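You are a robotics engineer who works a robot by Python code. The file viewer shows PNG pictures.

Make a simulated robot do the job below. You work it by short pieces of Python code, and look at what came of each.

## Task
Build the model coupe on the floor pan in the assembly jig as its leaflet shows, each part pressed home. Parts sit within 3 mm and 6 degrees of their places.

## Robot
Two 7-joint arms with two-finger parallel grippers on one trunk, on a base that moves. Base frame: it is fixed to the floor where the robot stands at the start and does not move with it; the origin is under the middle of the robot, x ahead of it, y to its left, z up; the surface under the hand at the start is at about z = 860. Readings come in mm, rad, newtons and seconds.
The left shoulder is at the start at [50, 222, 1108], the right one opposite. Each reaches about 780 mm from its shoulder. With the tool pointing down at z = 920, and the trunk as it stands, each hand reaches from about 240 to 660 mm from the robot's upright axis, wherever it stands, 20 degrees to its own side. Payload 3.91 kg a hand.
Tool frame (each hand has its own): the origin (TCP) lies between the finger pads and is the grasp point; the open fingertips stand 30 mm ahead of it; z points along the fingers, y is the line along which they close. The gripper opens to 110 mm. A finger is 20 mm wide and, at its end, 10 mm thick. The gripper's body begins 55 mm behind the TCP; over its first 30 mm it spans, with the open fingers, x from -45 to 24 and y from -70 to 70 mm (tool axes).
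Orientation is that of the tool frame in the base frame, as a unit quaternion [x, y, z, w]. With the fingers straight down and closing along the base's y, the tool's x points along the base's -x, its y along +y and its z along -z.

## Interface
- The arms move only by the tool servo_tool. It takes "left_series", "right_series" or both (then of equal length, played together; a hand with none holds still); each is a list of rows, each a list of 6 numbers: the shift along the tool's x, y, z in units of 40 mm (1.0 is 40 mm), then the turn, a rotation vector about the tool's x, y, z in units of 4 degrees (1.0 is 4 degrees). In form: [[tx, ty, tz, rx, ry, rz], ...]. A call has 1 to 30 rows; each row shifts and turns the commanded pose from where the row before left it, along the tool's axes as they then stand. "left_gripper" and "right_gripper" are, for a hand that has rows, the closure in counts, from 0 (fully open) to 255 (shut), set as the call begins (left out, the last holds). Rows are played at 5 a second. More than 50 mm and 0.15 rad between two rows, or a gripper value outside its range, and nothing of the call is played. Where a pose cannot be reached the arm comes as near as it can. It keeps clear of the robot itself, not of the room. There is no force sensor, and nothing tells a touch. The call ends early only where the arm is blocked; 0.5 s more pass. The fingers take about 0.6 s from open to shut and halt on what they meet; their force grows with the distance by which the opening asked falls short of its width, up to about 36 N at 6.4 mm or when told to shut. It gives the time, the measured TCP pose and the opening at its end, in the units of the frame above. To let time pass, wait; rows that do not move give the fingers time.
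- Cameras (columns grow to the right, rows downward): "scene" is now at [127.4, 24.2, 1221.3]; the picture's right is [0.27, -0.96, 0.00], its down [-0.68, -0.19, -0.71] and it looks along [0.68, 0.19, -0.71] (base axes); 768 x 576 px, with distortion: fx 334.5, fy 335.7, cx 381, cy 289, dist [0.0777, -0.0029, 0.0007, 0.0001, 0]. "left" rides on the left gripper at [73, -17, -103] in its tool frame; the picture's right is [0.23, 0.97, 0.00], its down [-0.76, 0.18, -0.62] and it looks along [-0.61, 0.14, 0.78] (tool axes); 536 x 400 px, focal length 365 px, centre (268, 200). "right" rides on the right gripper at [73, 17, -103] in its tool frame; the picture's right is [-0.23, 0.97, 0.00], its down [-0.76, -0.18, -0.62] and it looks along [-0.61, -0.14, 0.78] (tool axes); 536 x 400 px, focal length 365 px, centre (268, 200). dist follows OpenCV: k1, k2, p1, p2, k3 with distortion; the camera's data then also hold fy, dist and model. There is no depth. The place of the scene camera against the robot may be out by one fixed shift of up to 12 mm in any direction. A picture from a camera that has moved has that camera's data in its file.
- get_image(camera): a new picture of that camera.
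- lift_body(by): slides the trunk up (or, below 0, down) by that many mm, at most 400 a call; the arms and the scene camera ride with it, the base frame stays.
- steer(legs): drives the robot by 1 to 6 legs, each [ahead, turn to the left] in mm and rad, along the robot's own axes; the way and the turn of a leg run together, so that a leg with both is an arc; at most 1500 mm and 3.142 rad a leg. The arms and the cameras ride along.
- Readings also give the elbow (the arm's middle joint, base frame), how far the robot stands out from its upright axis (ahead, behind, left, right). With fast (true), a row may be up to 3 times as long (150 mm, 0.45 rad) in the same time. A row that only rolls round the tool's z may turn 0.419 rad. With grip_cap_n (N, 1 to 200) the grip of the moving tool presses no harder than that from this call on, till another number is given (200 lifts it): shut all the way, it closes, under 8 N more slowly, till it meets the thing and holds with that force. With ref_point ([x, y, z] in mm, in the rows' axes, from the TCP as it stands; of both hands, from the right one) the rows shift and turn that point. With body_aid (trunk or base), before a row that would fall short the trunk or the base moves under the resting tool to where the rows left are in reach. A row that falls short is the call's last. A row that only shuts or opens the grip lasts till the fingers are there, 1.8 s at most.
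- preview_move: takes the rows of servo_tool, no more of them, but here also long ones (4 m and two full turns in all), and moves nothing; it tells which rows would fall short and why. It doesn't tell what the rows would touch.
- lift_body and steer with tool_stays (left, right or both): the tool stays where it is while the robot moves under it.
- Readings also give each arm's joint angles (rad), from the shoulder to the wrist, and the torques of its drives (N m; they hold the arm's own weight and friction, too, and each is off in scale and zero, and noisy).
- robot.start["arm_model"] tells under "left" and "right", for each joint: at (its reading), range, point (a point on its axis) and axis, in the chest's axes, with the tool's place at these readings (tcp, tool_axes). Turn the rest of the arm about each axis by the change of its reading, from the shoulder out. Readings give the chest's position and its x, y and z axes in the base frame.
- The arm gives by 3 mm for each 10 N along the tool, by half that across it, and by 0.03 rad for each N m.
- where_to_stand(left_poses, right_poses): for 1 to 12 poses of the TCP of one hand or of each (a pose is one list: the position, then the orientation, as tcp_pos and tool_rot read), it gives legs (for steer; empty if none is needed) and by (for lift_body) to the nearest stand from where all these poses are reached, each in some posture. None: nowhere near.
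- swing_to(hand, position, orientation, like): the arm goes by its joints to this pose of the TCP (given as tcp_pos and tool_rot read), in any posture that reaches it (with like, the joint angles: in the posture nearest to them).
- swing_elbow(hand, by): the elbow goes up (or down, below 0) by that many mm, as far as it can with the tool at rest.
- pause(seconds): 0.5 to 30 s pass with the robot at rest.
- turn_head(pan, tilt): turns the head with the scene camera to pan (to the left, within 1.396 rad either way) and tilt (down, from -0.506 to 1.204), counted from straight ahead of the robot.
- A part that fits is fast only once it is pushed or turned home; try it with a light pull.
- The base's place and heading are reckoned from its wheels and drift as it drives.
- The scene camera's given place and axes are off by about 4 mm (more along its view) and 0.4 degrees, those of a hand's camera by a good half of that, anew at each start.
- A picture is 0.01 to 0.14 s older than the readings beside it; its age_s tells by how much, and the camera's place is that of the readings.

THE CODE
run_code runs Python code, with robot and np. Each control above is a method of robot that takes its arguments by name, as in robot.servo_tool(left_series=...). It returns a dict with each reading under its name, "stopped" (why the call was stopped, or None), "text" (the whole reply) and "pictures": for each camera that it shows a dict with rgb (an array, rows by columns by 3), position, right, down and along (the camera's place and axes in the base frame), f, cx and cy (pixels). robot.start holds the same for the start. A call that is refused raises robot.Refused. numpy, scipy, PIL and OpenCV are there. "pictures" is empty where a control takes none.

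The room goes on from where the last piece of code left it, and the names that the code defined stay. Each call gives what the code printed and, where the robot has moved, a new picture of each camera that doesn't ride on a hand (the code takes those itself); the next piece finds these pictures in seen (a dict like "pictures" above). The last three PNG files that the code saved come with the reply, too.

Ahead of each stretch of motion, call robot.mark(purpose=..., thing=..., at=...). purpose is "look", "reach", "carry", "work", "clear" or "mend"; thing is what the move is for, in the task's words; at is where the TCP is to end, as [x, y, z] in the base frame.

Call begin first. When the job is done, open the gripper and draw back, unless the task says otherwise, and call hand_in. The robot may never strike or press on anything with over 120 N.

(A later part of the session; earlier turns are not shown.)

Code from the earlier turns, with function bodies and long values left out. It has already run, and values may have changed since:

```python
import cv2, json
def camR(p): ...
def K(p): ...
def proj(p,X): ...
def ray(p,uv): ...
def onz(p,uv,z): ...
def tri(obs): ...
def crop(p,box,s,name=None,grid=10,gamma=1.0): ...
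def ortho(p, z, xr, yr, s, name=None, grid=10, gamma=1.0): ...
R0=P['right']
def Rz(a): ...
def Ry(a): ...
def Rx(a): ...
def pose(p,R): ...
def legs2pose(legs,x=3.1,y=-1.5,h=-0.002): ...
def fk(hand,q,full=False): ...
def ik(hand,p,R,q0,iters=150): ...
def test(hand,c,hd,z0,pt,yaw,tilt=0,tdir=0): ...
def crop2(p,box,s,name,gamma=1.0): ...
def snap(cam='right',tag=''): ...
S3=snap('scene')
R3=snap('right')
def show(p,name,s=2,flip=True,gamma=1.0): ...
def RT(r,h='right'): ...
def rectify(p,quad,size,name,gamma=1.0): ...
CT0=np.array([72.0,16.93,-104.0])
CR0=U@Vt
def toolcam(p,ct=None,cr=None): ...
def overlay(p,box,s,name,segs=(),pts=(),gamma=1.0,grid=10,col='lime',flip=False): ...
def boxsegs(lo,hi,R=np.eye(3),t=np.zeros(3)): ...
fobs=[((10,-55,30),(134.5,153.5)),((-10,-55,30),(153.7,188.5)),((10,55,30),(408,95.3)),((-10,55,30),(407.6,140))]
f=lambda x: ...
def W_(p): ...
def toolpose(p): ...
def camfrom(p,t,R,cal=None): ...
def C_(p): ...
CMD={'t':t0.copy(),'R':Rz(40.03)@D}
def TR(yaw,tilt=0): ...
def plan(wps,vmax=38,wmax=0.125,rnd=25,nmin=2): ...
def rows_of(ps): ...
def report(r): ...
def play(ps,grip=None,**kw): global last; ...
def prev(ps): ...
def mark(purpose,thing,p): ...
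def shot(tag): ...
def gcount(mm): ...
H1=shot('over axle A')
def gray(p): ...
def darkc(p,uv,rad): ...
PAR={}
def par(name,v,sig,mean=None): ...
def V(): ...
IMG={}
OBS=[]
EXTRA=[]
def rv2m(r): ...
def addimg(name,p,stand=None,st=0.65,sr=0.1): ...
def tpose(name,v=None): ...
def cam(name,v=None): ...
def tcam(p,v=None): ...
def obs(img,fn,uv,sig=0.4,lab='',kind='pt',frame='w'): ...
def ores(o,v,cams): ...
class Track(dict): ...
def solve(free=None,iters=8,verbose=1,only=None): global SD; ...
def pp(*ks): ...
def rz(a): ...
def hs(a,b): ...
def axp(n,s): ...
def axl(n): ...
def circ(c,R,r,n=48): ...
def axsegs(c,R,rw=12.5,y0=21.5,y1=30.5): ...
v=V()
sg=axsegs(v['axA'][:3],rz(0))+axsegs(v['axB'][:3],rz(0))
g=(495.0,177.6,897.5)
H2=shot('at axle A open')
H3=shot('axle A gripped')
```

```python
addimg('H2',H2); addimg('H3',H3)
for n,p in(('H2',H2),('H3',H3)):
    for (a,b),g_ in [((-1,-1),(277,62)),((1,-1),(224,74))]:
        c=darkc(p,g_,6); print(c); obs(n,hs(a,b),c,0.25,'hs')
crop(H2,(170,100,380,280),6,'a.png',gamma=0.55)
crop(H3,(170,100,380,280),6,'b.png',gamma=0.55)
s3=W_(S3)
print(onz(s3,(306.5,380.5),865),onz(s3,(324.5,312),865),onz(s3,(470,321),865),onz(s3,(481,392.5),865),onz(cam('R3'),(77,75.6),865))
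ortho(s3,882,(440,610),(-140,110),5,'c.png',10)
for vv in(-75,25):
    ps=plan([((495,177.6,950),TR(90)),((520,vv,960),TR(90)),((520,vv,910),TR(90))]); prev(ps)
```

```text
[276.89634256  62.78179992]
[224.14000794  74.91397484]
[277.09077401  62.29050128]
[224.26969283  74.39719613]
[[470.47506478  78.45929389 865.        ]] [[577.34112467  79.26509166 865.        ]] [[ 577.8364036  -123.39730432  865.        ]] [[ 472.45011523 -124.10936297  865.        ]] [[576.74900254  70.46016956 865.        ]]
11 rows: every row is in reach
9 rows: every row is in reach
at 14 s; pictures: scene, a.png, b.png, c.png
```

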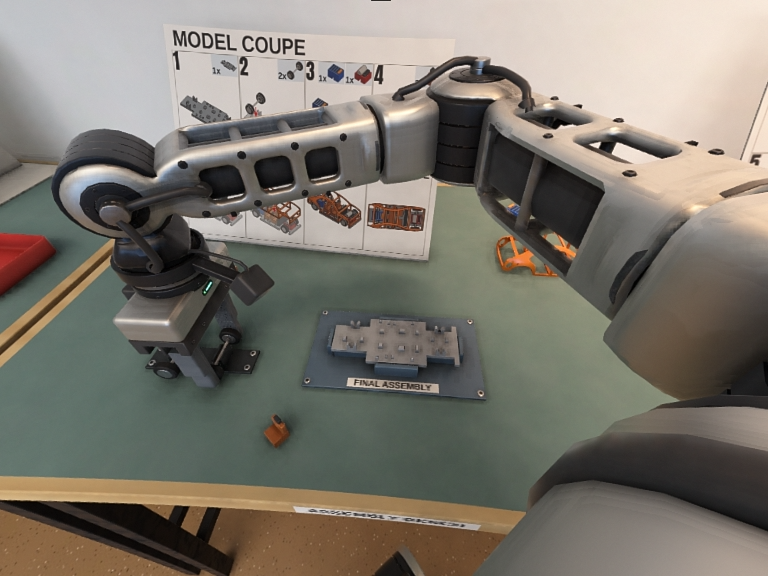

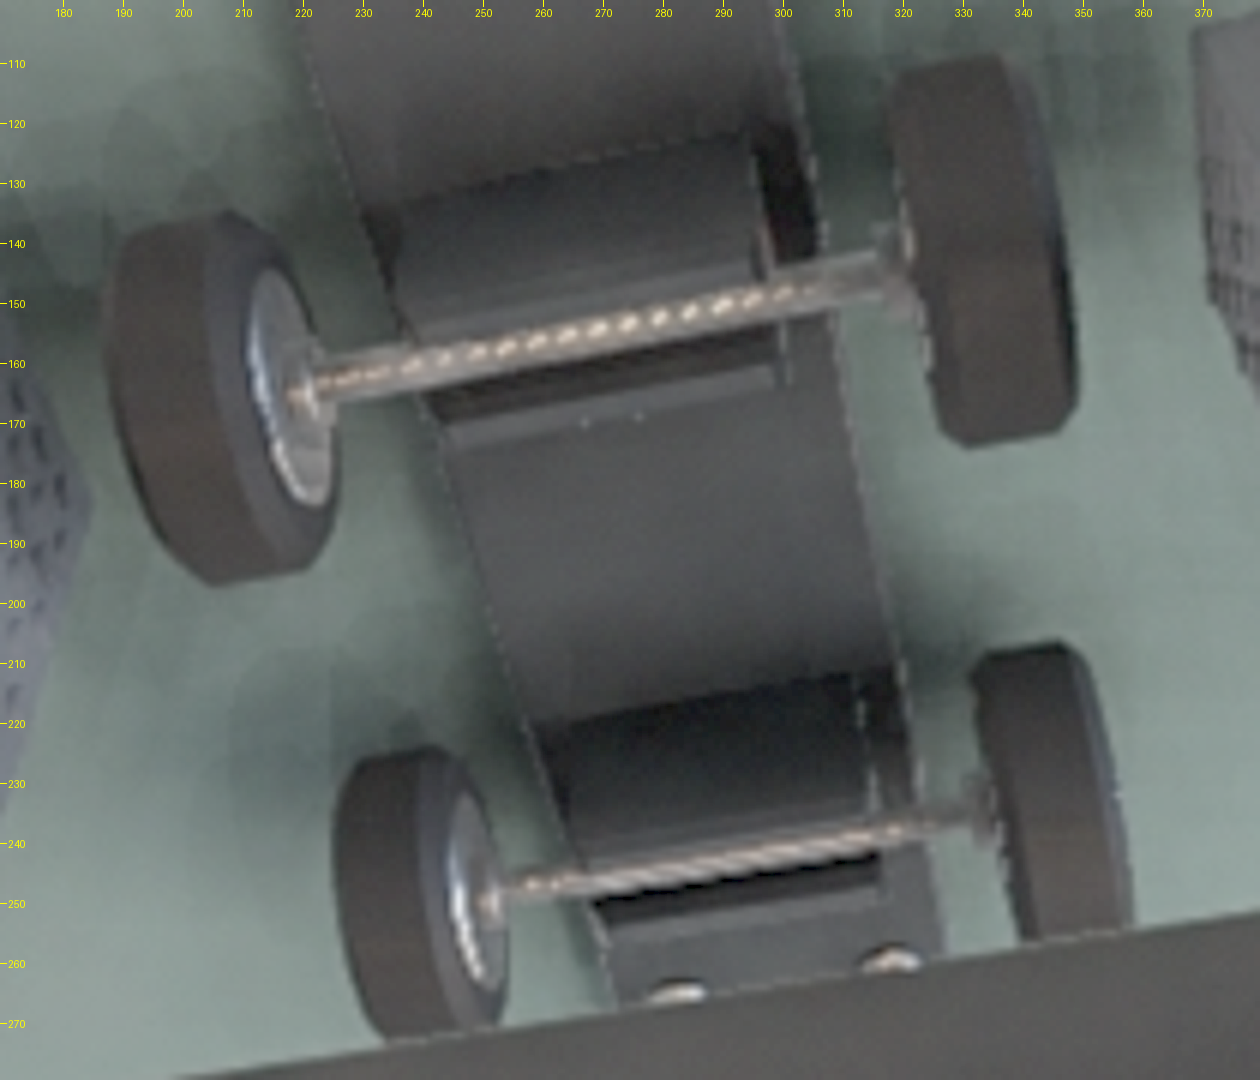

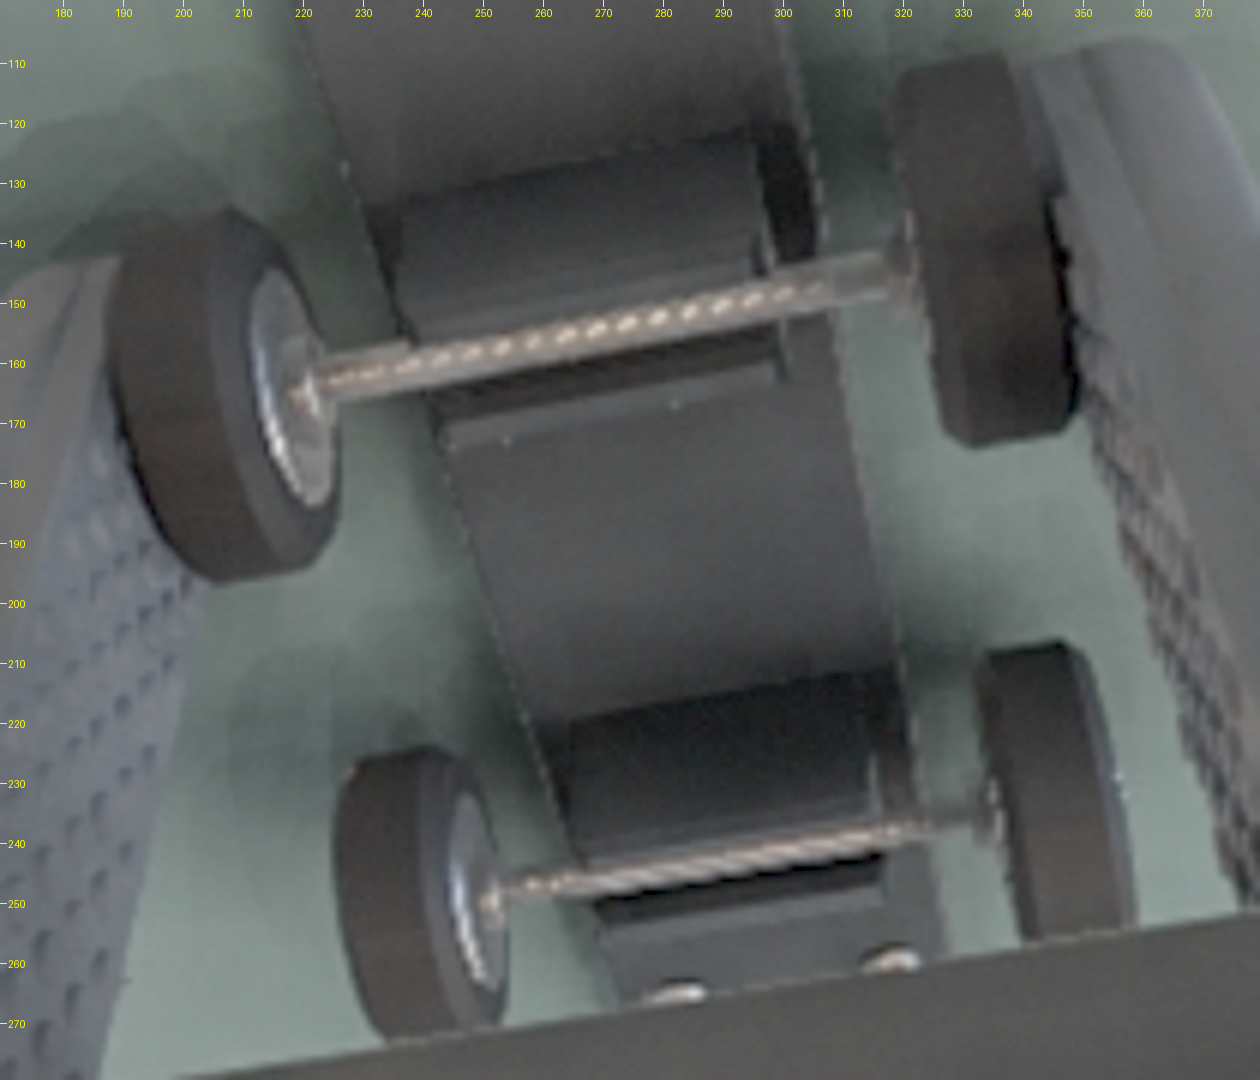

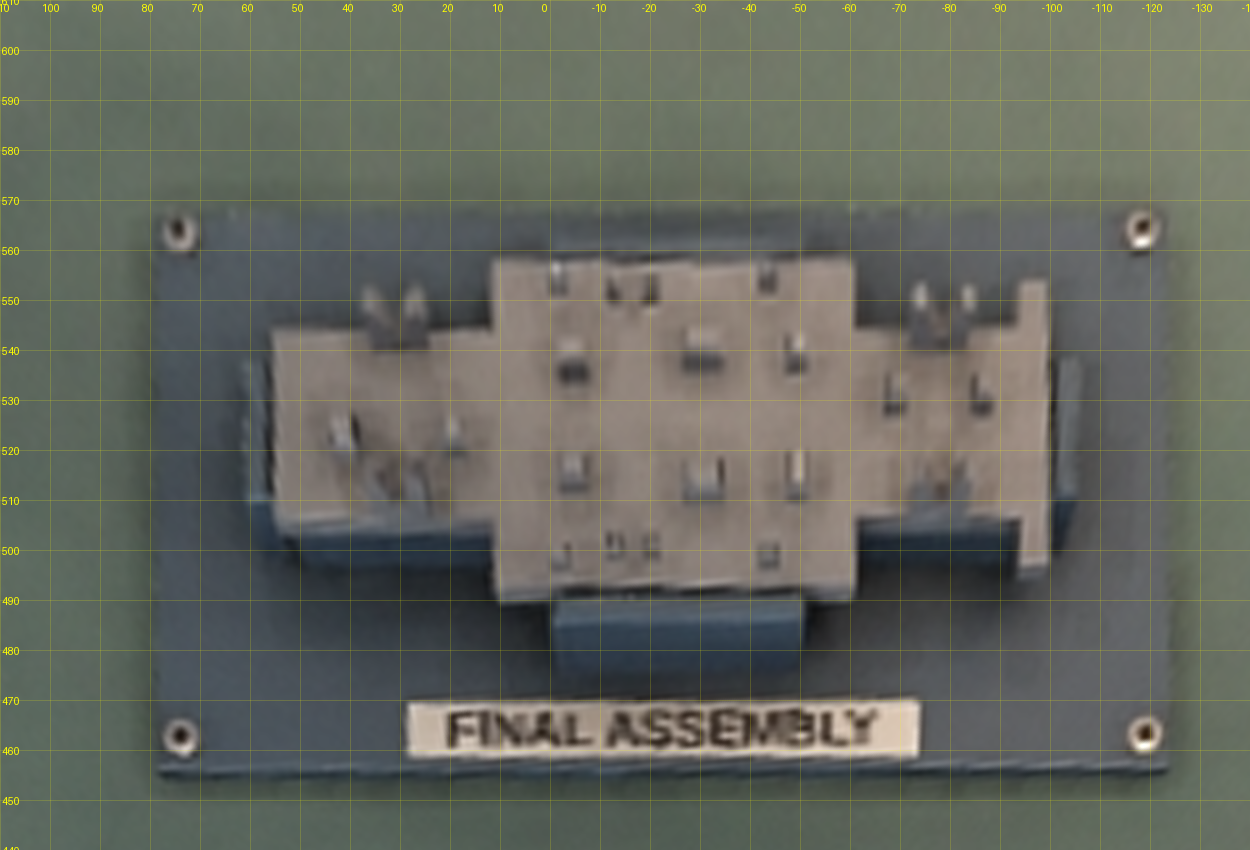

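```python
obs('H2',axp('axA',1),(220.5,164.6),0.7); obs('H2',axp('axA',-1),(319,144.5),0.7)
obs('H2',axp('axB',1),(251,249.3),0.7); obs('H2',axp('axB',-1),(333.5,234.3),0.7)
solve(); pp('dt','dr','tip','hold','axA','axB','col','i_H1','i_H2','i_H3')
t,R=tpose('H3'); print('axle in tool',R.T@(V()['axA'][:3]-t))
g=(525,-86,958)
mark('carry','front axle',(525,-86,910))
play(plan([((495,177.6,955),TR(90)),(g,TR(90))]))
H4=shot('over front clips')
show(H4,'r.png',2.4,gamma=0.7)
```

```text
rms 0.41 55
dt [ 2.19 -0.21  2.47] +- [0.47 0.56 1.24]
dr [ 0.11 -0.02  0.04] +- [0.15 0.18 0.15]
tip [ 9.59 28.58] +- [0.21 1.21]
hold [ 4.9564e+02  2.0202e+02  8.6578e+02 -3.0000e-02  9.9000e+00  5.5630e+01] +- [0.43 0.64 1.68 0.2  0.08 0.27]
axA [4.9572e+02 1.7693e+02 8.7629e+02 7.2000e-01] +- [0.45 0.58 1.6  0.48]
axB [495.7  226.48 876.3    1.03] +- [0.48 0.74 1.6  0.65]
col [19.9] +- [0.16]
i_H1 [ 0.47  0.93  0.27  0.03 -0.02 -0.02] +- [0.38 0.38 0.48 0.1  0.1  0.08]
i_H2 [-0.3  -0.61 -0.12 -0.01  0.01 -0.  ] +- [0.38 0.4  0.52 0.1  0.1  0.09]
i_H3 [-0.29 -0.61 -0.05 -0.01  0.   -0.  ] +- [0.38 0.4  0.56 0.1  0.1  0.1 ]
axle in tool [8.88342178e-01 1.04123550e-02 2.10762318e+01]
cmd [525. -86. 958.] meas-cmd [-0.09  0.43 -0.3 ] rot err deg [0.03 0.16 0.35] gap 59.0 stopped None clock 16.5
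  q [1.621, 1.381, -1.429, 2.485, -1.414, 1.677, -2.902] tau [3.76, -1.01, 5.65, 0.81, -0.2, 0.05, -0.14] elbow [ 576. -367. 1113.] chest z 1108.4
at 16 s; pictures: scene, r.png
```

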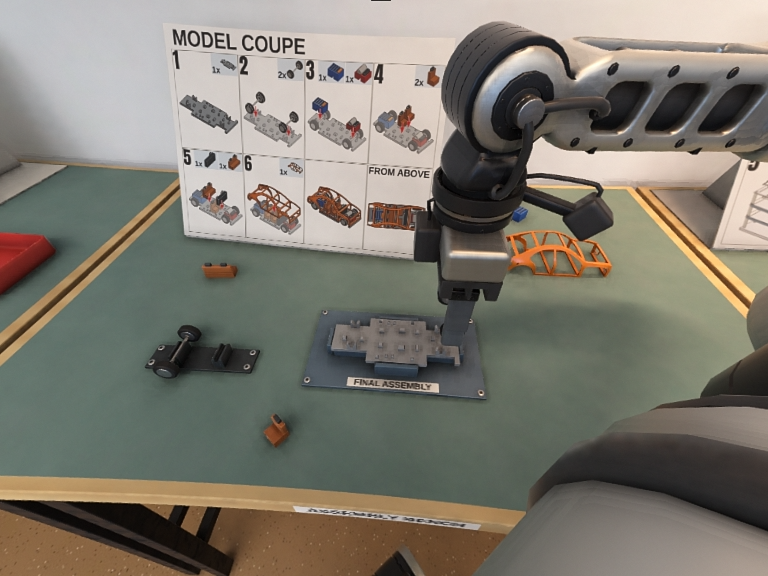

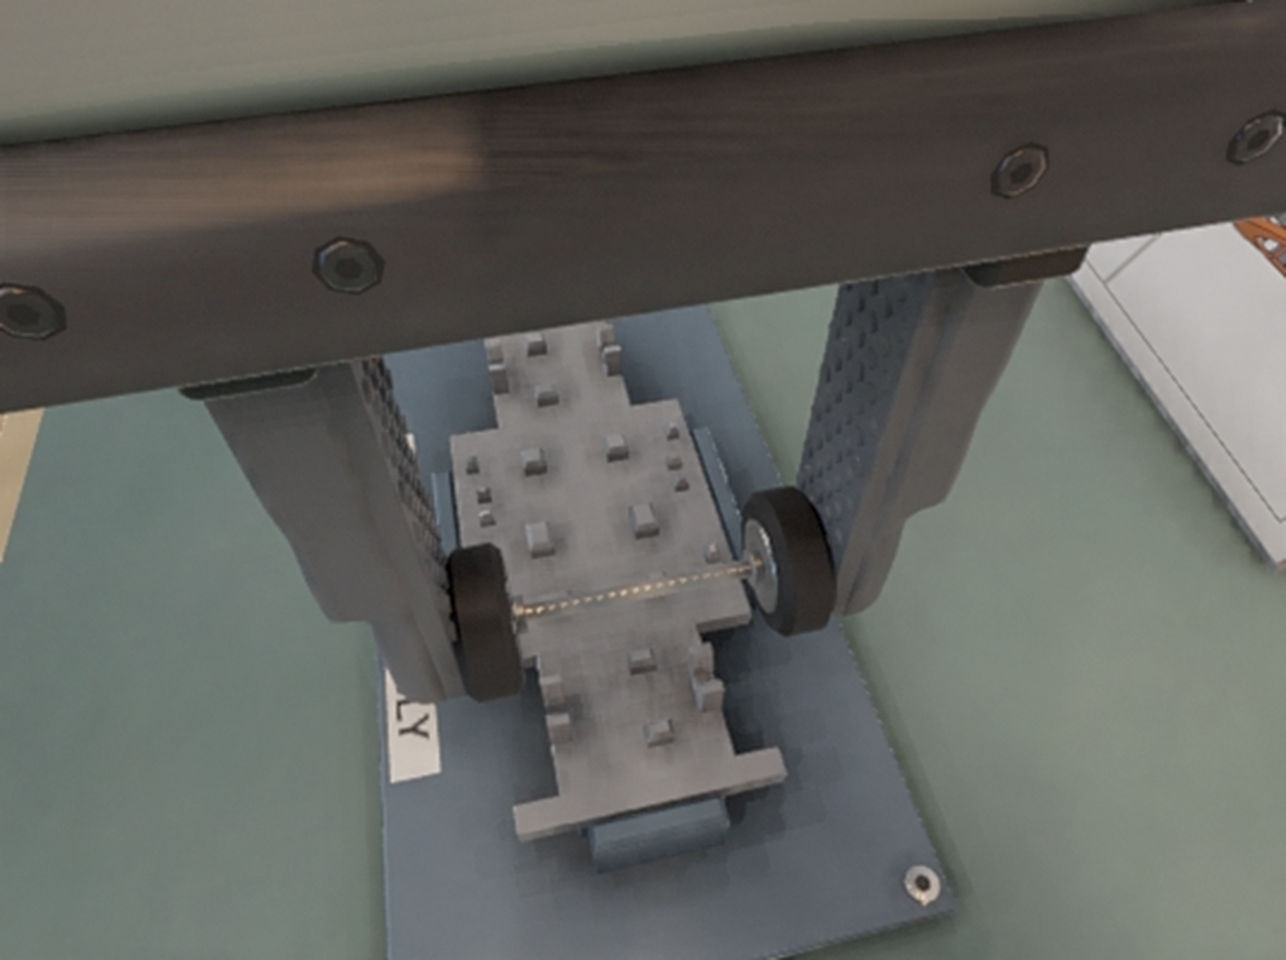

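```python
def stretch(p,lo,hi):
    q=dict(p); q['rgb']=np.clip((p['rgb'].astype(float)-lo)*255/(hi-lo),0,255).astype(np.uint8); return q
print(H4['rgb'][100,280])
q=stretch(H4,30,150)
crop(q,(195,30,335,150),10,'a.png')
crop(q,(215,150,360,275),10,'b.png')
print(darkc(H4,(151.5,31.5),4.5))
crop(stretch(R0,20,170),(345,15,536,160),7.5,'c.png')
```

```text
[85 81 80]
[150.93916727  31.52812826]
at 16 s; pictures: a.png, b.png, c.png
```

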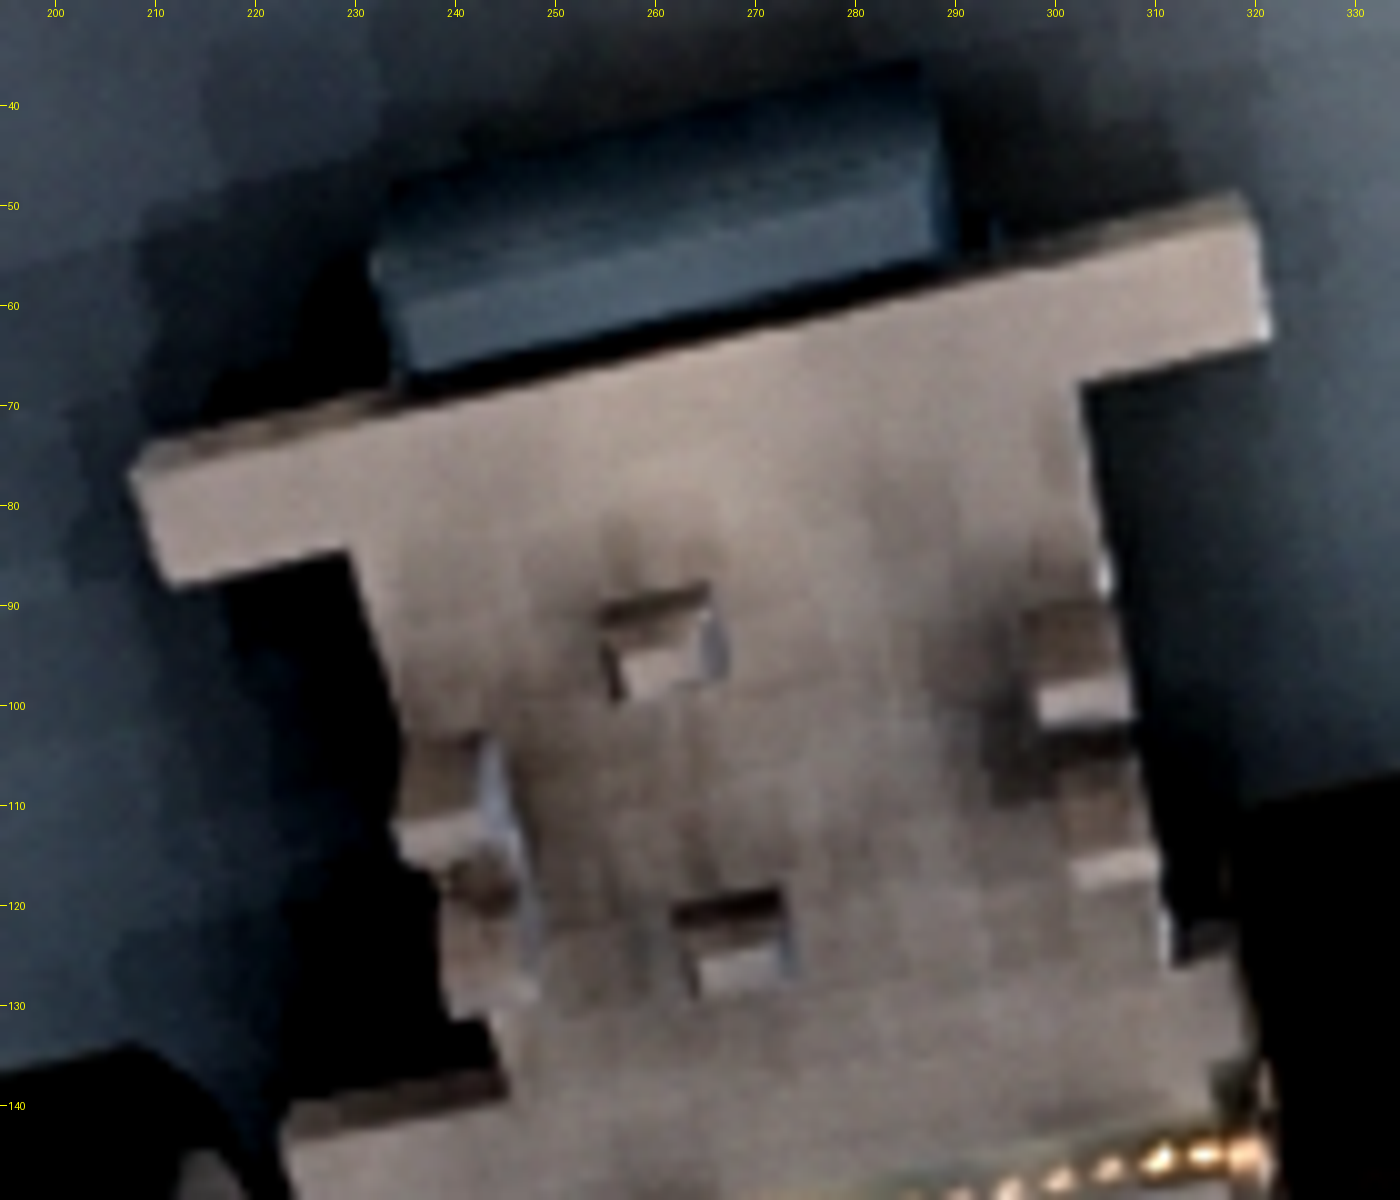

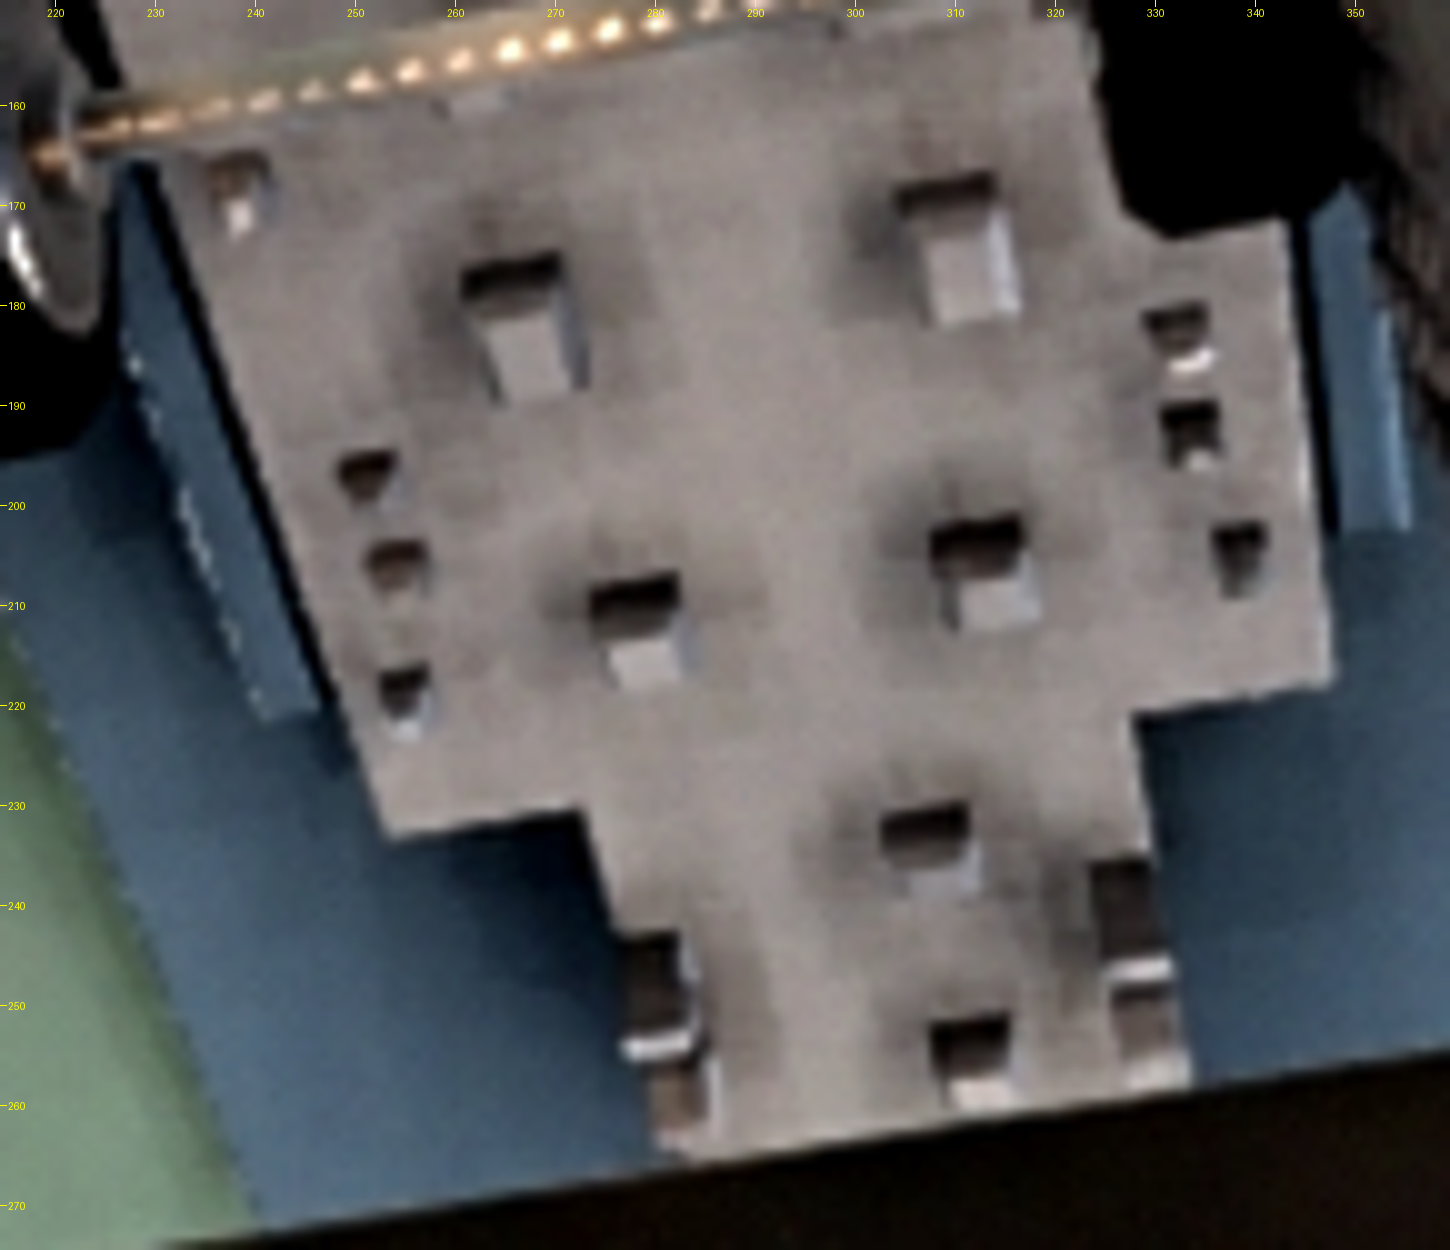

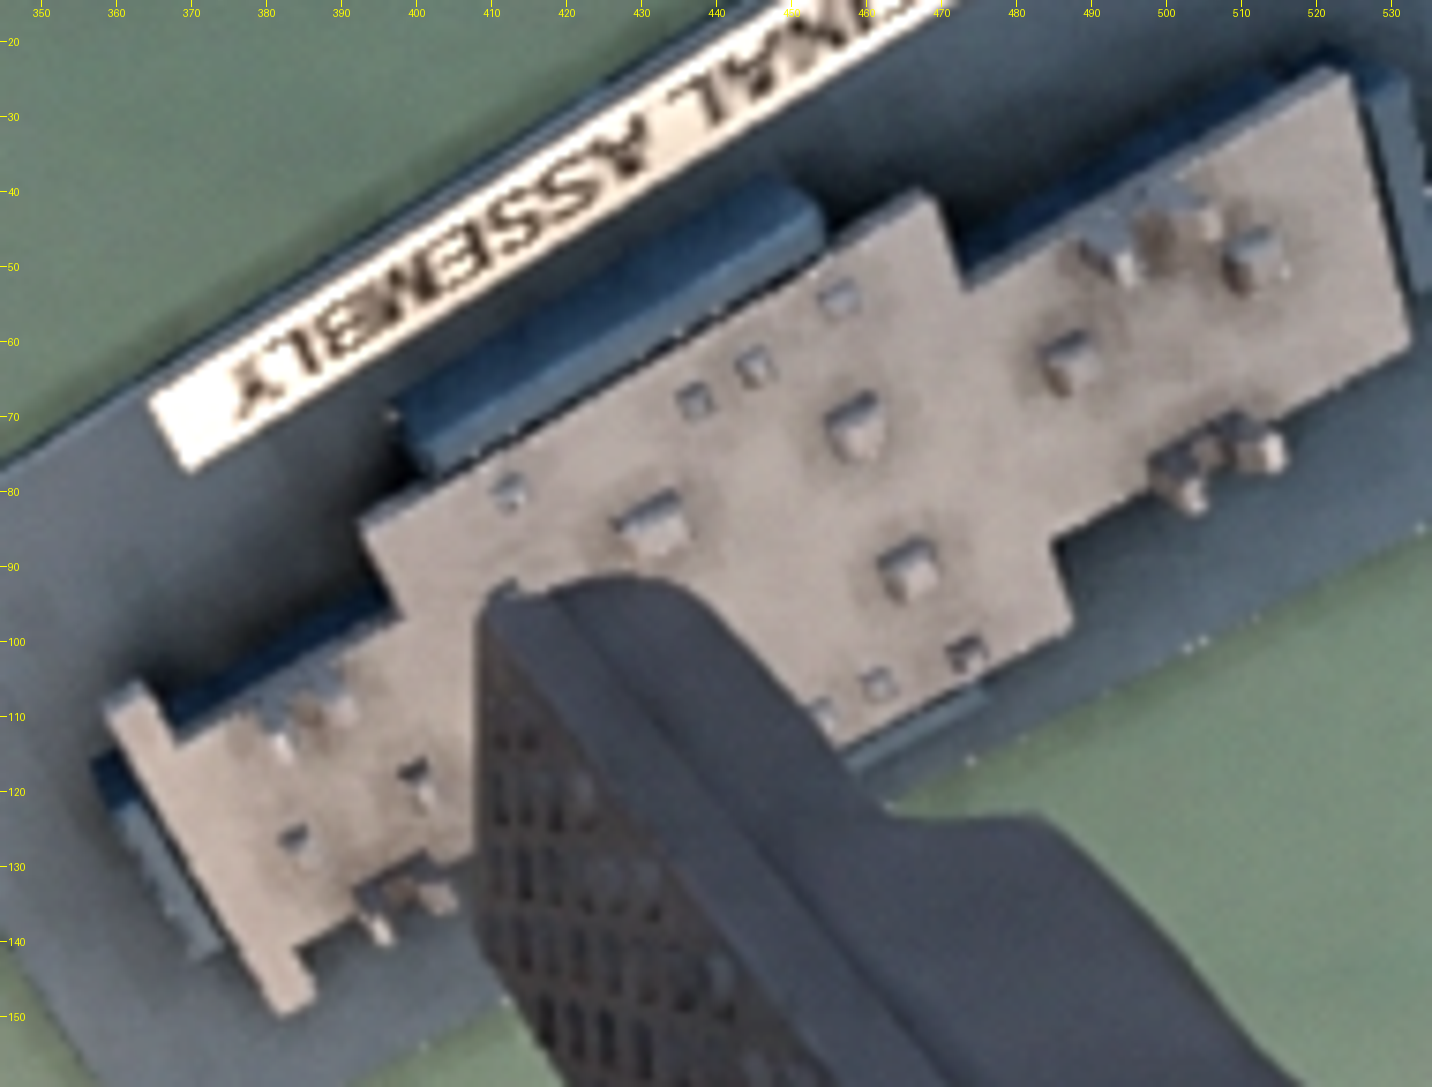

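```python
par('s_0',[0,0,0],np.array([6,6,0.015]))
addimg('R0',R0,'0'); addimg('H4',H4)
par('pan',[525,-31,882,-90],30)
par('pg',[77,71,28.5,19,19,38,-33,32.5],10)  # xb1,xb0,yb,ynf,ynr,xm1,xm0,ym
def car(v,X,k='pan'): return v[k][:3]+np.array(X,float)@rz(v[k][3]).T
def pcl(v,n,s):
    xb1,xb0,yb,ynf,ynr,xm1,xm0,ym=v['pg']
    x,y={'bf':(xb1,yb),'br':(xb0,yb),'bi':(xb0,ynf),'fi':(xm1,ynf),'fo':(xm1,ym),'ro':(xm0,ym),'ri':(xm0,ynr),'r':(-xb1,ynr)}[n]
    return [x,s*y,0]
def pc(n,s): return lambda v: car(v,pcl(v,n,s))
for n,s,uv in [('bf',1,(207.6,77.3)),('br',1,(211.3,88.5)),('bi',1,(229.5,84.3)),('bi',-1,(302.6,67.6)),('br',-1,(321.7,63.7)),('bf',-1,(320.1,51.3)),('fo',1,(222.6,143.5)),('fi',1,(245.5,139.4)),('ro',1,(253.3,233.5)),('ri',1,(272.7,230.3)),('ri',-1,(327.5,220.8)),('ro',-1,(348.1,217.8))]:
    obs('H4',pc(n,s),uv,0.4,n+str(s))
for n,s,uv in [('bf',-1,(358.4,109.4)),('br',-1,(364,106.8)),('bi',-1,(368.2,113.8)),('bf',1,(381.8,150.2)),('br',1,(386.9,147.4)),('bi',1,(383.6,141.2)),('fo',-1,(392.5,85.2)),('fi',-1,(398.4,97)),('ro',-1,(469.2,41.3)),('ri',-1,(473.2,53.7)),('r',-1,(524.1,24.6)),('r',1,(532.8,60.5)),('ri',1,(484.8,86.6)),('ro',1,(487.8,98))]:
    obs('R0',pc(n,s),uv,0.5,n+str(s))
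par('clip',[55,-54,4.5,17,10],10) # xf,xr,half spread,y,h
def cp(e,f,s): return lambda v: car(v,[v['clip'][e]+f*v['clip'][2],s*v['clip'][3],v['clip'][4]])
for a,uv in [((0,1,1),(238.5,113.5)),((0,-1,1),(242.5,129.8)),((0,1,-1),(302.7,99.6)),((0,-1,-1),(306,116.3)),((1,1,1),(280,254.2)),((1,1,-1),(328.5,246.3)),((1,-1,-1),(330,257))]: obs('H4',cp(*a),uv,0.5,'clip'+str(a))
for a,uv in [((0,1,-1),(382.2,113.4)),((0,-1,-1),(389.8,108.9)),((0,1,1),(395.3,138.8)),((0,-1,1),(403.3,134.2)),((1,1,-1),(494.9,50)),((1,-1,-1),(505.7,44.1)),((1,1,1),(503.6,80.9)),((1,-1,1),(514.2,74.9))]: obs('R0',cp(*a),uv,0.6,'clip'+str(a))
par('jig',[524,-30,865,-90],20); par('js',[100,53],10)
def js(a,b): return lambda v: car(v,[a*v['js'][0],b*v['js'][1],0],'jig')
obs('R0',js(1,-1),darkc(R0,(324.7,97.7),2.4),0.3,'js'); obs('R0',js(1,1),darkc(R0,(368.5,167.7),2.2),0.3,'js')
obs('R3',js(-1,1),(76.99,75.58),0.3,'js'); obs('H4',js(1,1),(150.94,31.53),0.25,'js')
EXTRA.append(lambda v:(v['jig'][[0,1,3]]-v['pan'][[0,1,3]])/np.array([1,1,0.5]))
solve(); pp('dt','dr','tip','hold','pan','pg','clip','jig','js','s_0','i_H4','i_H3','axA')
t,R=tpose('H3'); print('axle in tool',R.T@(V()['axA'][:3]-t))
```

```text
rms 0.53 148
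dt [2.13 0.18 2.47] +- [0.43 0.48 1.24]
dr [ 0.1   0.12 -0.04] +- [0.13 0.15 0.13]
tip [ 9.59 28.58] +- [0.21 1.21]
hold [ 4.9553e+02  2.0191e+02  8.6574e+02 -1.8000e-01  9.9000e+00  5.5620e+01] +- [0.43 0.62 1.65 0.17 0.07 0.26]
pan [524.39 -28.28 879.81 -90.23] +- [0.62 0.89 1.8  0.17]
pg [ 75.84  69.98  28.07  18.61  18.53  38.09 -33.04  31.97] +- [0.4  0.38 0.19 0.16 0.18 0.29 0.3  0.22]
clip [ 53.86 -51.02   4.54  16.38  10.18] +- [0.34 0.39 0.1  0.13 0.32]
jig [524.64 -28.   865.02 -90.35] +- [0.77 0.59 2.13 0.2 ]
js [99.27 51.78] +- [0.49 0.34]
s_0 [-1.57  2.26  0.  ] +- [1.52 1.69 0.  ]
i_H4 [ 0.47  0.03  0.27  0.   -0.01 -0.03] +- [0.59 0.63 0.58 0.1  0.1  0.1 ]
i_H3 [-0.41 -0.68 -0.09 -0.01  0.   -0.  ] +- [0.37 0.4  0.56 0.1  0.1  0.1 ]
axA [4.9555e+02 1.7684e+02 8.7624e+02 5.9000e-01] +- [0.44 0.57 1.58 0.47]
axle in tool [ 0.90762236  0.07034416 21.08791266]
at 16 s; pictures: none, as the robot has not moved
```

```python
def aim(img,part_t,target_w,yaw_fix=0):
    # commanded position that puts the tool-frame point part_t on target_w, given the fitted pose of picture img
    t,R=tpose(img); c,Rc=IMG[img]['p']['cmd']
    Rn=rz(yaw_fix)@R
    return c+(np.array(target_w)-Rn@np.array(part_t))-t, rz(yaw_fix)@Rc
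def yawof(R): return np.degrees(np.arctan2(-R[0,1],R[1,1]))
v=V(); print(tpose('H4')[0],yawof(tpose('H4')[1]))
g,Rg=aim('H4',[1.2,0,21.3],car(v,[v['clip'][0],0,15.5]),-0.5); print(g)
mark('carry','front axle',g)
play(plan([(g,Rg)],vmax=20))
H5=shot('low over front clips'); addimg('H5',H5)
def pansegs(v):
    o=[('bf',1),('br',1),('bi',1),('fi',1),('fo',1),('ro',1),('ri',1),('r',1),('r',-1),('ri',-1),('ro',-1),('fo',-1),('fi',-1),('bi',-1),('br',-1),('bf',-1),('bf',1)]
    return [np.array([pc(*a)(v) for a in o])]
overlay(stretch(cam('H5'),20,160),(170,70,380,280),6,'a.png',pansegs(v),[cp(0,f,s)(v) for f in(1,-1) for s in(1,-1)])
Ra=np.array([[0,1,0],[1,0,0],[0,0,-1.]])
overlay(stretch(tcam(H5),10,120),(170,90,380,210),7,'b.png',axsegs([0.9,0,21.1],Ra,12.3,22.3,28.5))
```

```text
[524.78279456 -87.12836864 957.70838053] 90.31762060581983
[524.39793114 -79.82318753 916.89828602]
cmd [524.4  -79.82 916.9 ] meas-cmd [ 2.02 -0.1   0.4 ] rot err deg [0.1  0.06 0.28] gap 59.0 stopped None clock 17.8
  q [1.508, 1.36, -1.504, 2.485, -1.574, 1.583, -2.883] tau [4.1, 0.36, 5.88, 1.5, -0.2, -0.14, -0.16] elbow [ 581. -363. 1105.] chest z 1108.4
at 18 s; pictures: scene, a.png, b.png
```

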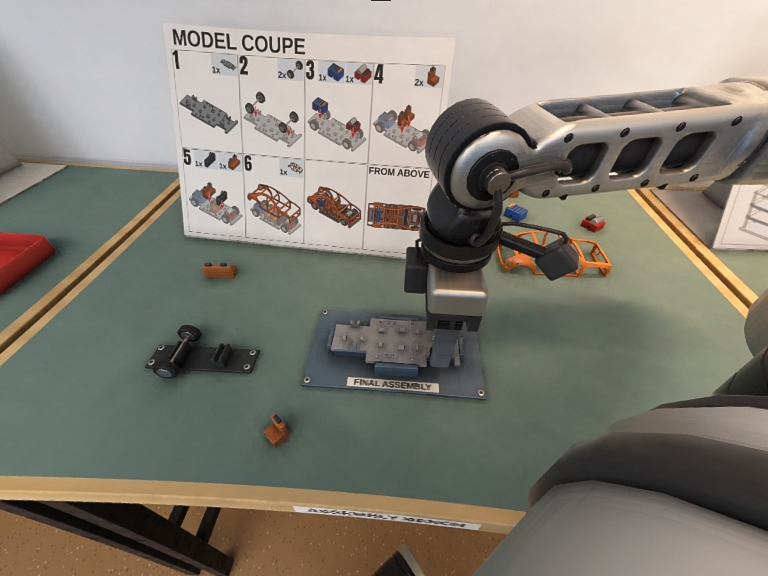

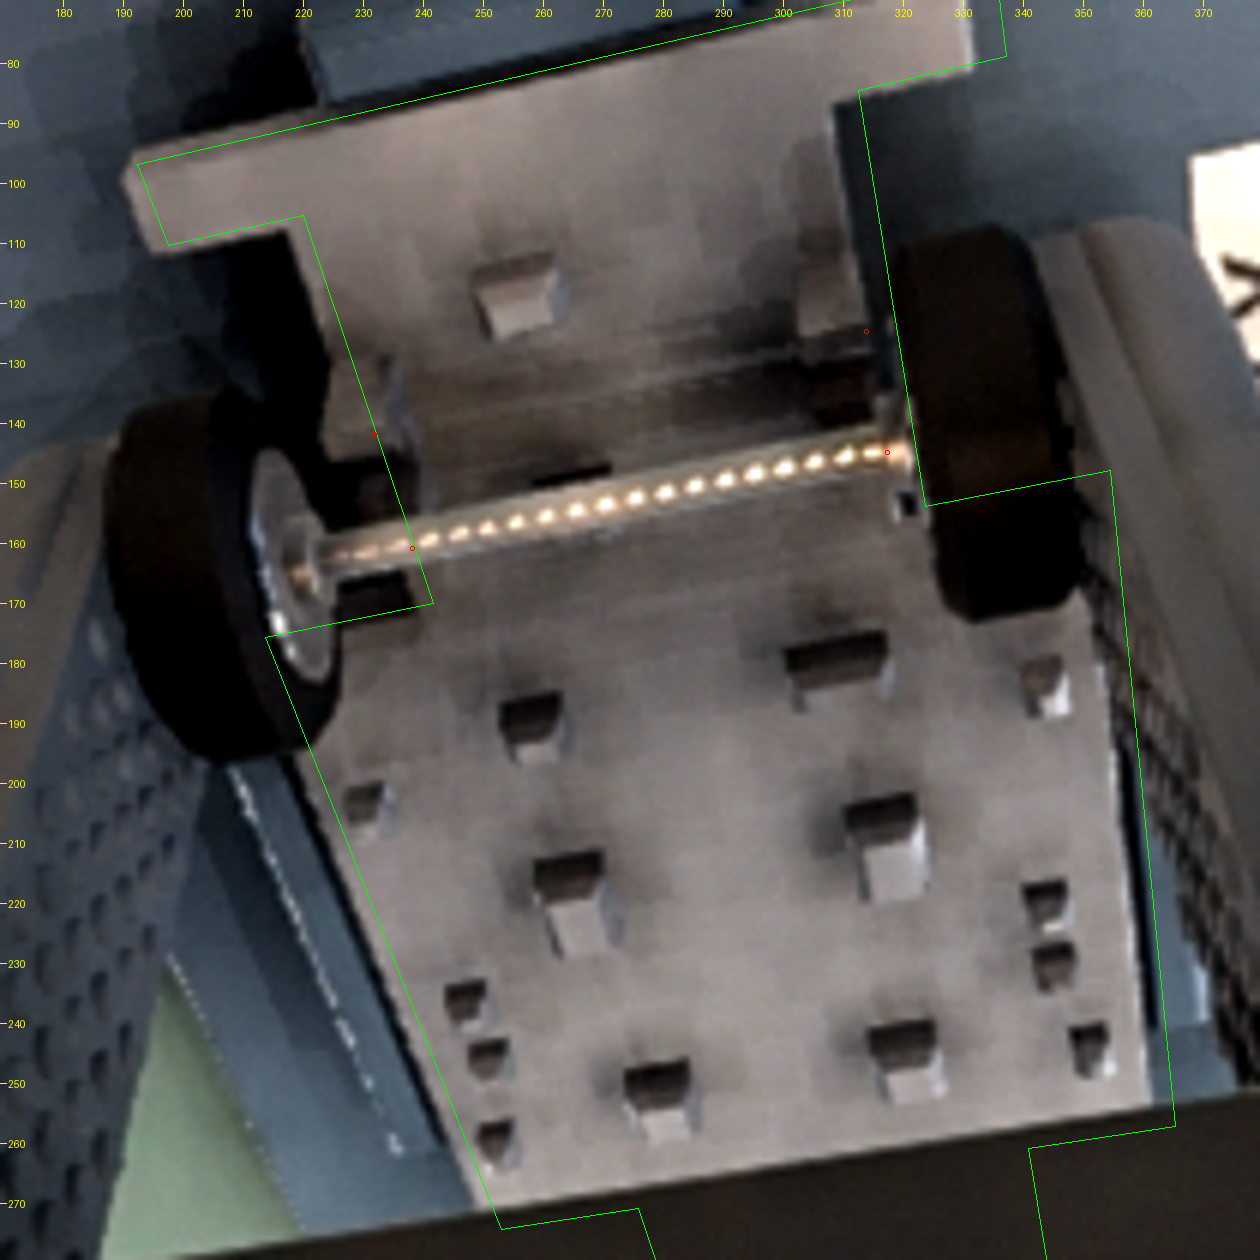

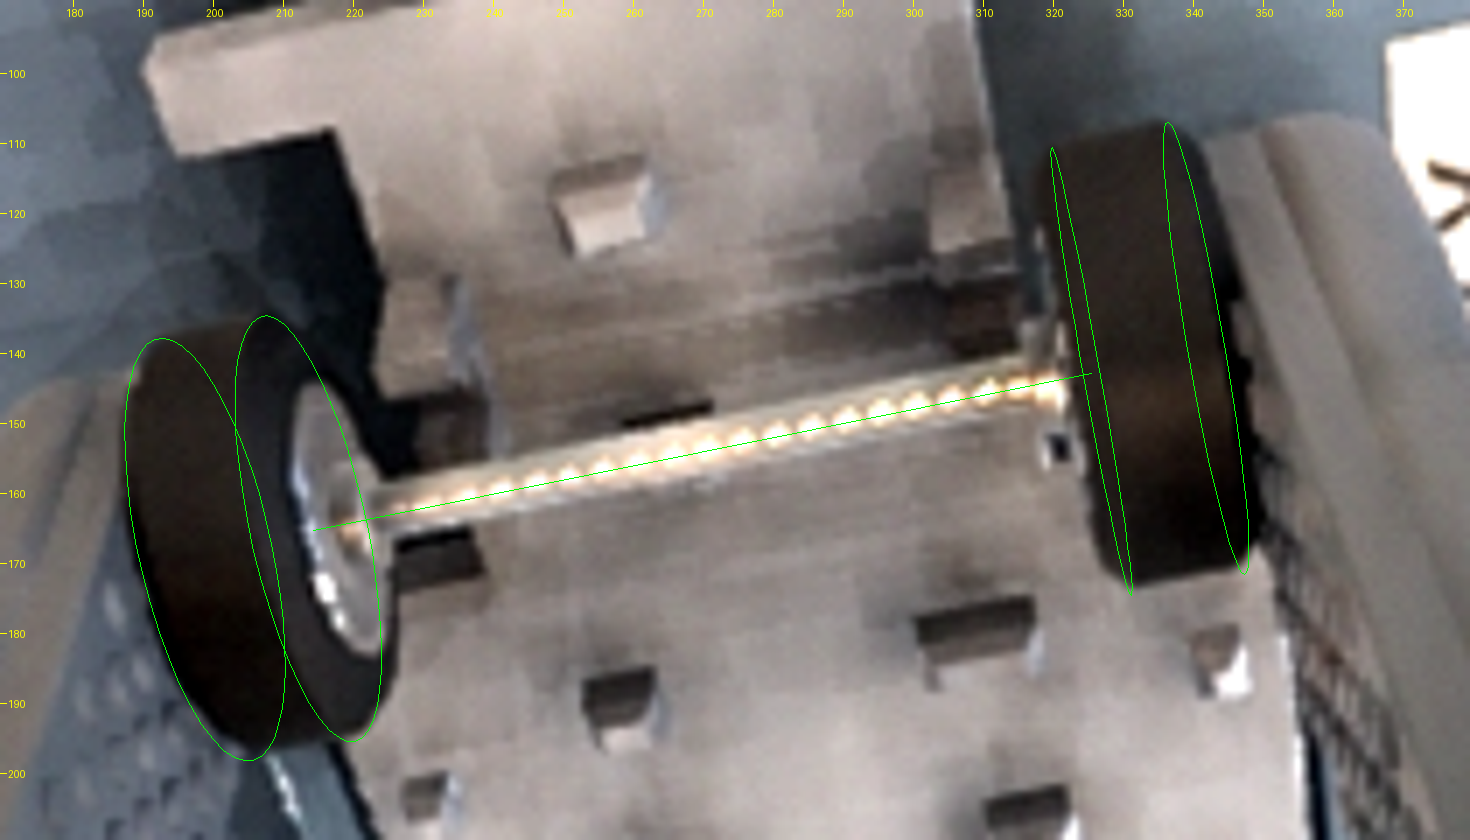

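```python
from scipy.ndimage import map_coordinates, gaussian_filter1d
def snapedge(p,a,b,t0=0.15,t1=0.85,n=4,rng=2.5,pol=0,chan=None):
    img=p['rgb'].astype(float)
    d=(b-a)/np.linalg.norm(b-a); nn=np.array([-d[1],d[0]]); L=np.linalg.norm(b-a)*(t1-t0)/n
    out=[]; o=np.arange(-rng-1.5,rng+1.51,0.1)
    for k in range(n):
        c=a+(b-a)*(t0+(t1-t0)*(k+.5)/n); al=np.linspace(-L/2,L/2,max(3,int(L*1.5)))
        xy=c+o[:,None,None]*nn+al[None,:,None]*d
        chs=[img@np.array(chan,float)] if chan is not None else [img[...,i] for i in range(3)]
        G=[gaussian_filter1d(map_coordinates(ch,[xy[...,1],xy[...,0]],order=3,mode='nearest').mean(1),4,order=1) for ch in chs]
        g=np.sqrt(sum(x*x for x in G))
        if pol: g=g*(np.sign(sum(G))==pol)
        m=np.abs(o)<=rng; i=np.argmax(g*m)
        out.append(c+o[i]*nn)
    return np.array(out)
def edge(img,fa,fb,t0=0.15,t1=0.85,n=3,rng=2.5,sig=0.3,lab='',frame='w',p=None,**k):
    v=V(); c=cam(img,v) if frame=='w' else tcam(p,v)
    x=proj(c,[fa(v),fb(v)]); uv=snapedge(c,x[0],x[1],t0,t1,n,rng,**k)
    obs(img,lambda v:[fa(v),fb(v)],uv,sig,lab,'ln',frame); return uv
def drop(img,lab=None): OBS[:]=[o for o in OBS if not(o['img']==img and (lab is None or o['lab'].startswith(lab)))]
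par('coff',[0,0,0,0,0,0],np.array([1,1,1,.005,.005,.005]))
def cmdprior(n,st=0.5,sr=0.12):
    c,Rc=IMG[n]['p']['cmd']
    def e(v):
        t,R=tpose(n,v); o=v['coff']
        return np.r_[(t-c-o[:3])/st,(cv2.Rodrigues(R@Rc.T)[0].ravel()-o[3:])/np.radians(sr)]
    e.img=n; EXTRA.append(e)
for n in('H1','H2','H4','H5'): cmdprior(n)
for n,s,uv in [('bf',1,(189.6,99)),('br',1,(195,112.2)),('bi',1,(217.2,107.7)),('bi',-1,(308.3,86.6)),('br',-1,(331.6,81.3))]: obs('H5',pc(n,s),uv,0.5,'c'+n+str(s))
solve()
edge('H5',pc('fo',1),pc('ro',1),0.3,0.9,4,lab='e+',pol=-1 if 0 else 0)
edge('H5',pc('fo',-1),pc('ro',-1),0.3,0.9,4,lab='e-')
edge('H5',pc('br',1),pc('bi',1),lab='e',n=2); edge('H5',pc('br',-1),pc('bi',-1),lab='e',n=2)
edge('H5',pc('bf',1),pc('bf',-1),0.3,0.7,lab='ef')
edge('H4',pc('fo',1),pc('ro',1),0.3,0.9,4,lab='e+'); edge('H4',pc('fo',-1),pc('ro',-1),0.45,0.9,3,lab='e-')
edge('H4',pc('bf',1),pc('bf',-1),0.3,0.7,lab='ef')
solve(); pp('dt','dr','tip','hold','pan','pg','clip','coff','i_H4','i_H5','axA')
for n in('H1','H2','H4','H5'): print(n,(tpose(n)[0]-IMG[n]['p']['cmd'][0]).round(2),yawof(tpose(n)[1]).round(2))
t,R=tpose('H3'); axt=R.T@(V()['axA'][:3]-t); print('axle in tool',axt)
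def incar(X,v=None): v=v or V(); return rz(v['pan'][3]).T@(np.array(X)-v['pan'][:3])
t,R=tpose('H5'); print('axle in car',incar(t+R@axt))
v=V()
overlay(stretch(cam('H5'),20,160),(170,60,380,280),6,'a.png',pansegs(v),[cp(0,f,s)(v) for f in(1,-1) for s in(1,-1)])
```

```text
rms 0.52 182
rms 0.5 207
dt [2.08 0.04 2.42] +- [0.42 0.44 1.24]
dr [ 0.07  0.08 -0.02] +- [0.12 0.13 0.12]
tip [ 9.59 28.6 ] +- [0.21 1.21]
hold [ 4.9562e+02  2.0210e+02  8.6528e+02 -1.4000e-01  9.9300e+00  5.5700e+01] +- [0.39 0.6  1.6  0.16 0.07 0.25]
pan [524.94 -27.52 879.12 -90.17] +- [0.42 0.74 1.56 0.15]
pg [ 76.01  70.1   28.07  18.65  18.56  38.14 -33.13  32.18] +- [0.35 0.32 0.16 0.13 0.17 0.26 0.28 0.17]
clip [ 53.95 -51.12   4.56  16.4   10.23] +- [0.31 0.37 0.1  0.13 0.32]
coff [ 0.77 -0.38 -0.47  0.    0.    0.  ] +- [0.36 0.36 0.36 0.   0.   0.  ]
i_H4 [ 1.1   0.55 -0.05  0.02  0.   -0.02] +- [0.36 0.36 0.37 0.08 0.08 0.07]
i_H5 [-1.23 -0.49  0.79 -0.01  0.01 -0.03] +- [0.36 0.37 0.4  0.08 0.08 0.07]
axA [4.9566e+02 1.7699e+02 8.7582e+02 6.2000e-01] +- [0.41 0.54 1.53 0.47]
H1 [ 0.82 -0.69 -0.53] 90.26
H2 [ 0.6  -0.08 -0.25] 90.26
H4 [ 0.42 -0.6  -0.62] 90.32
H5 [ 1.51 -0.25 -0.61] 89.75
axle in tool [7.29477882e-01 1.18925017e-02 2.14461994e+01]
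axle in car [53.24566212  1.07471773 15.71906385]
at 18 s; pictures: a.png
```

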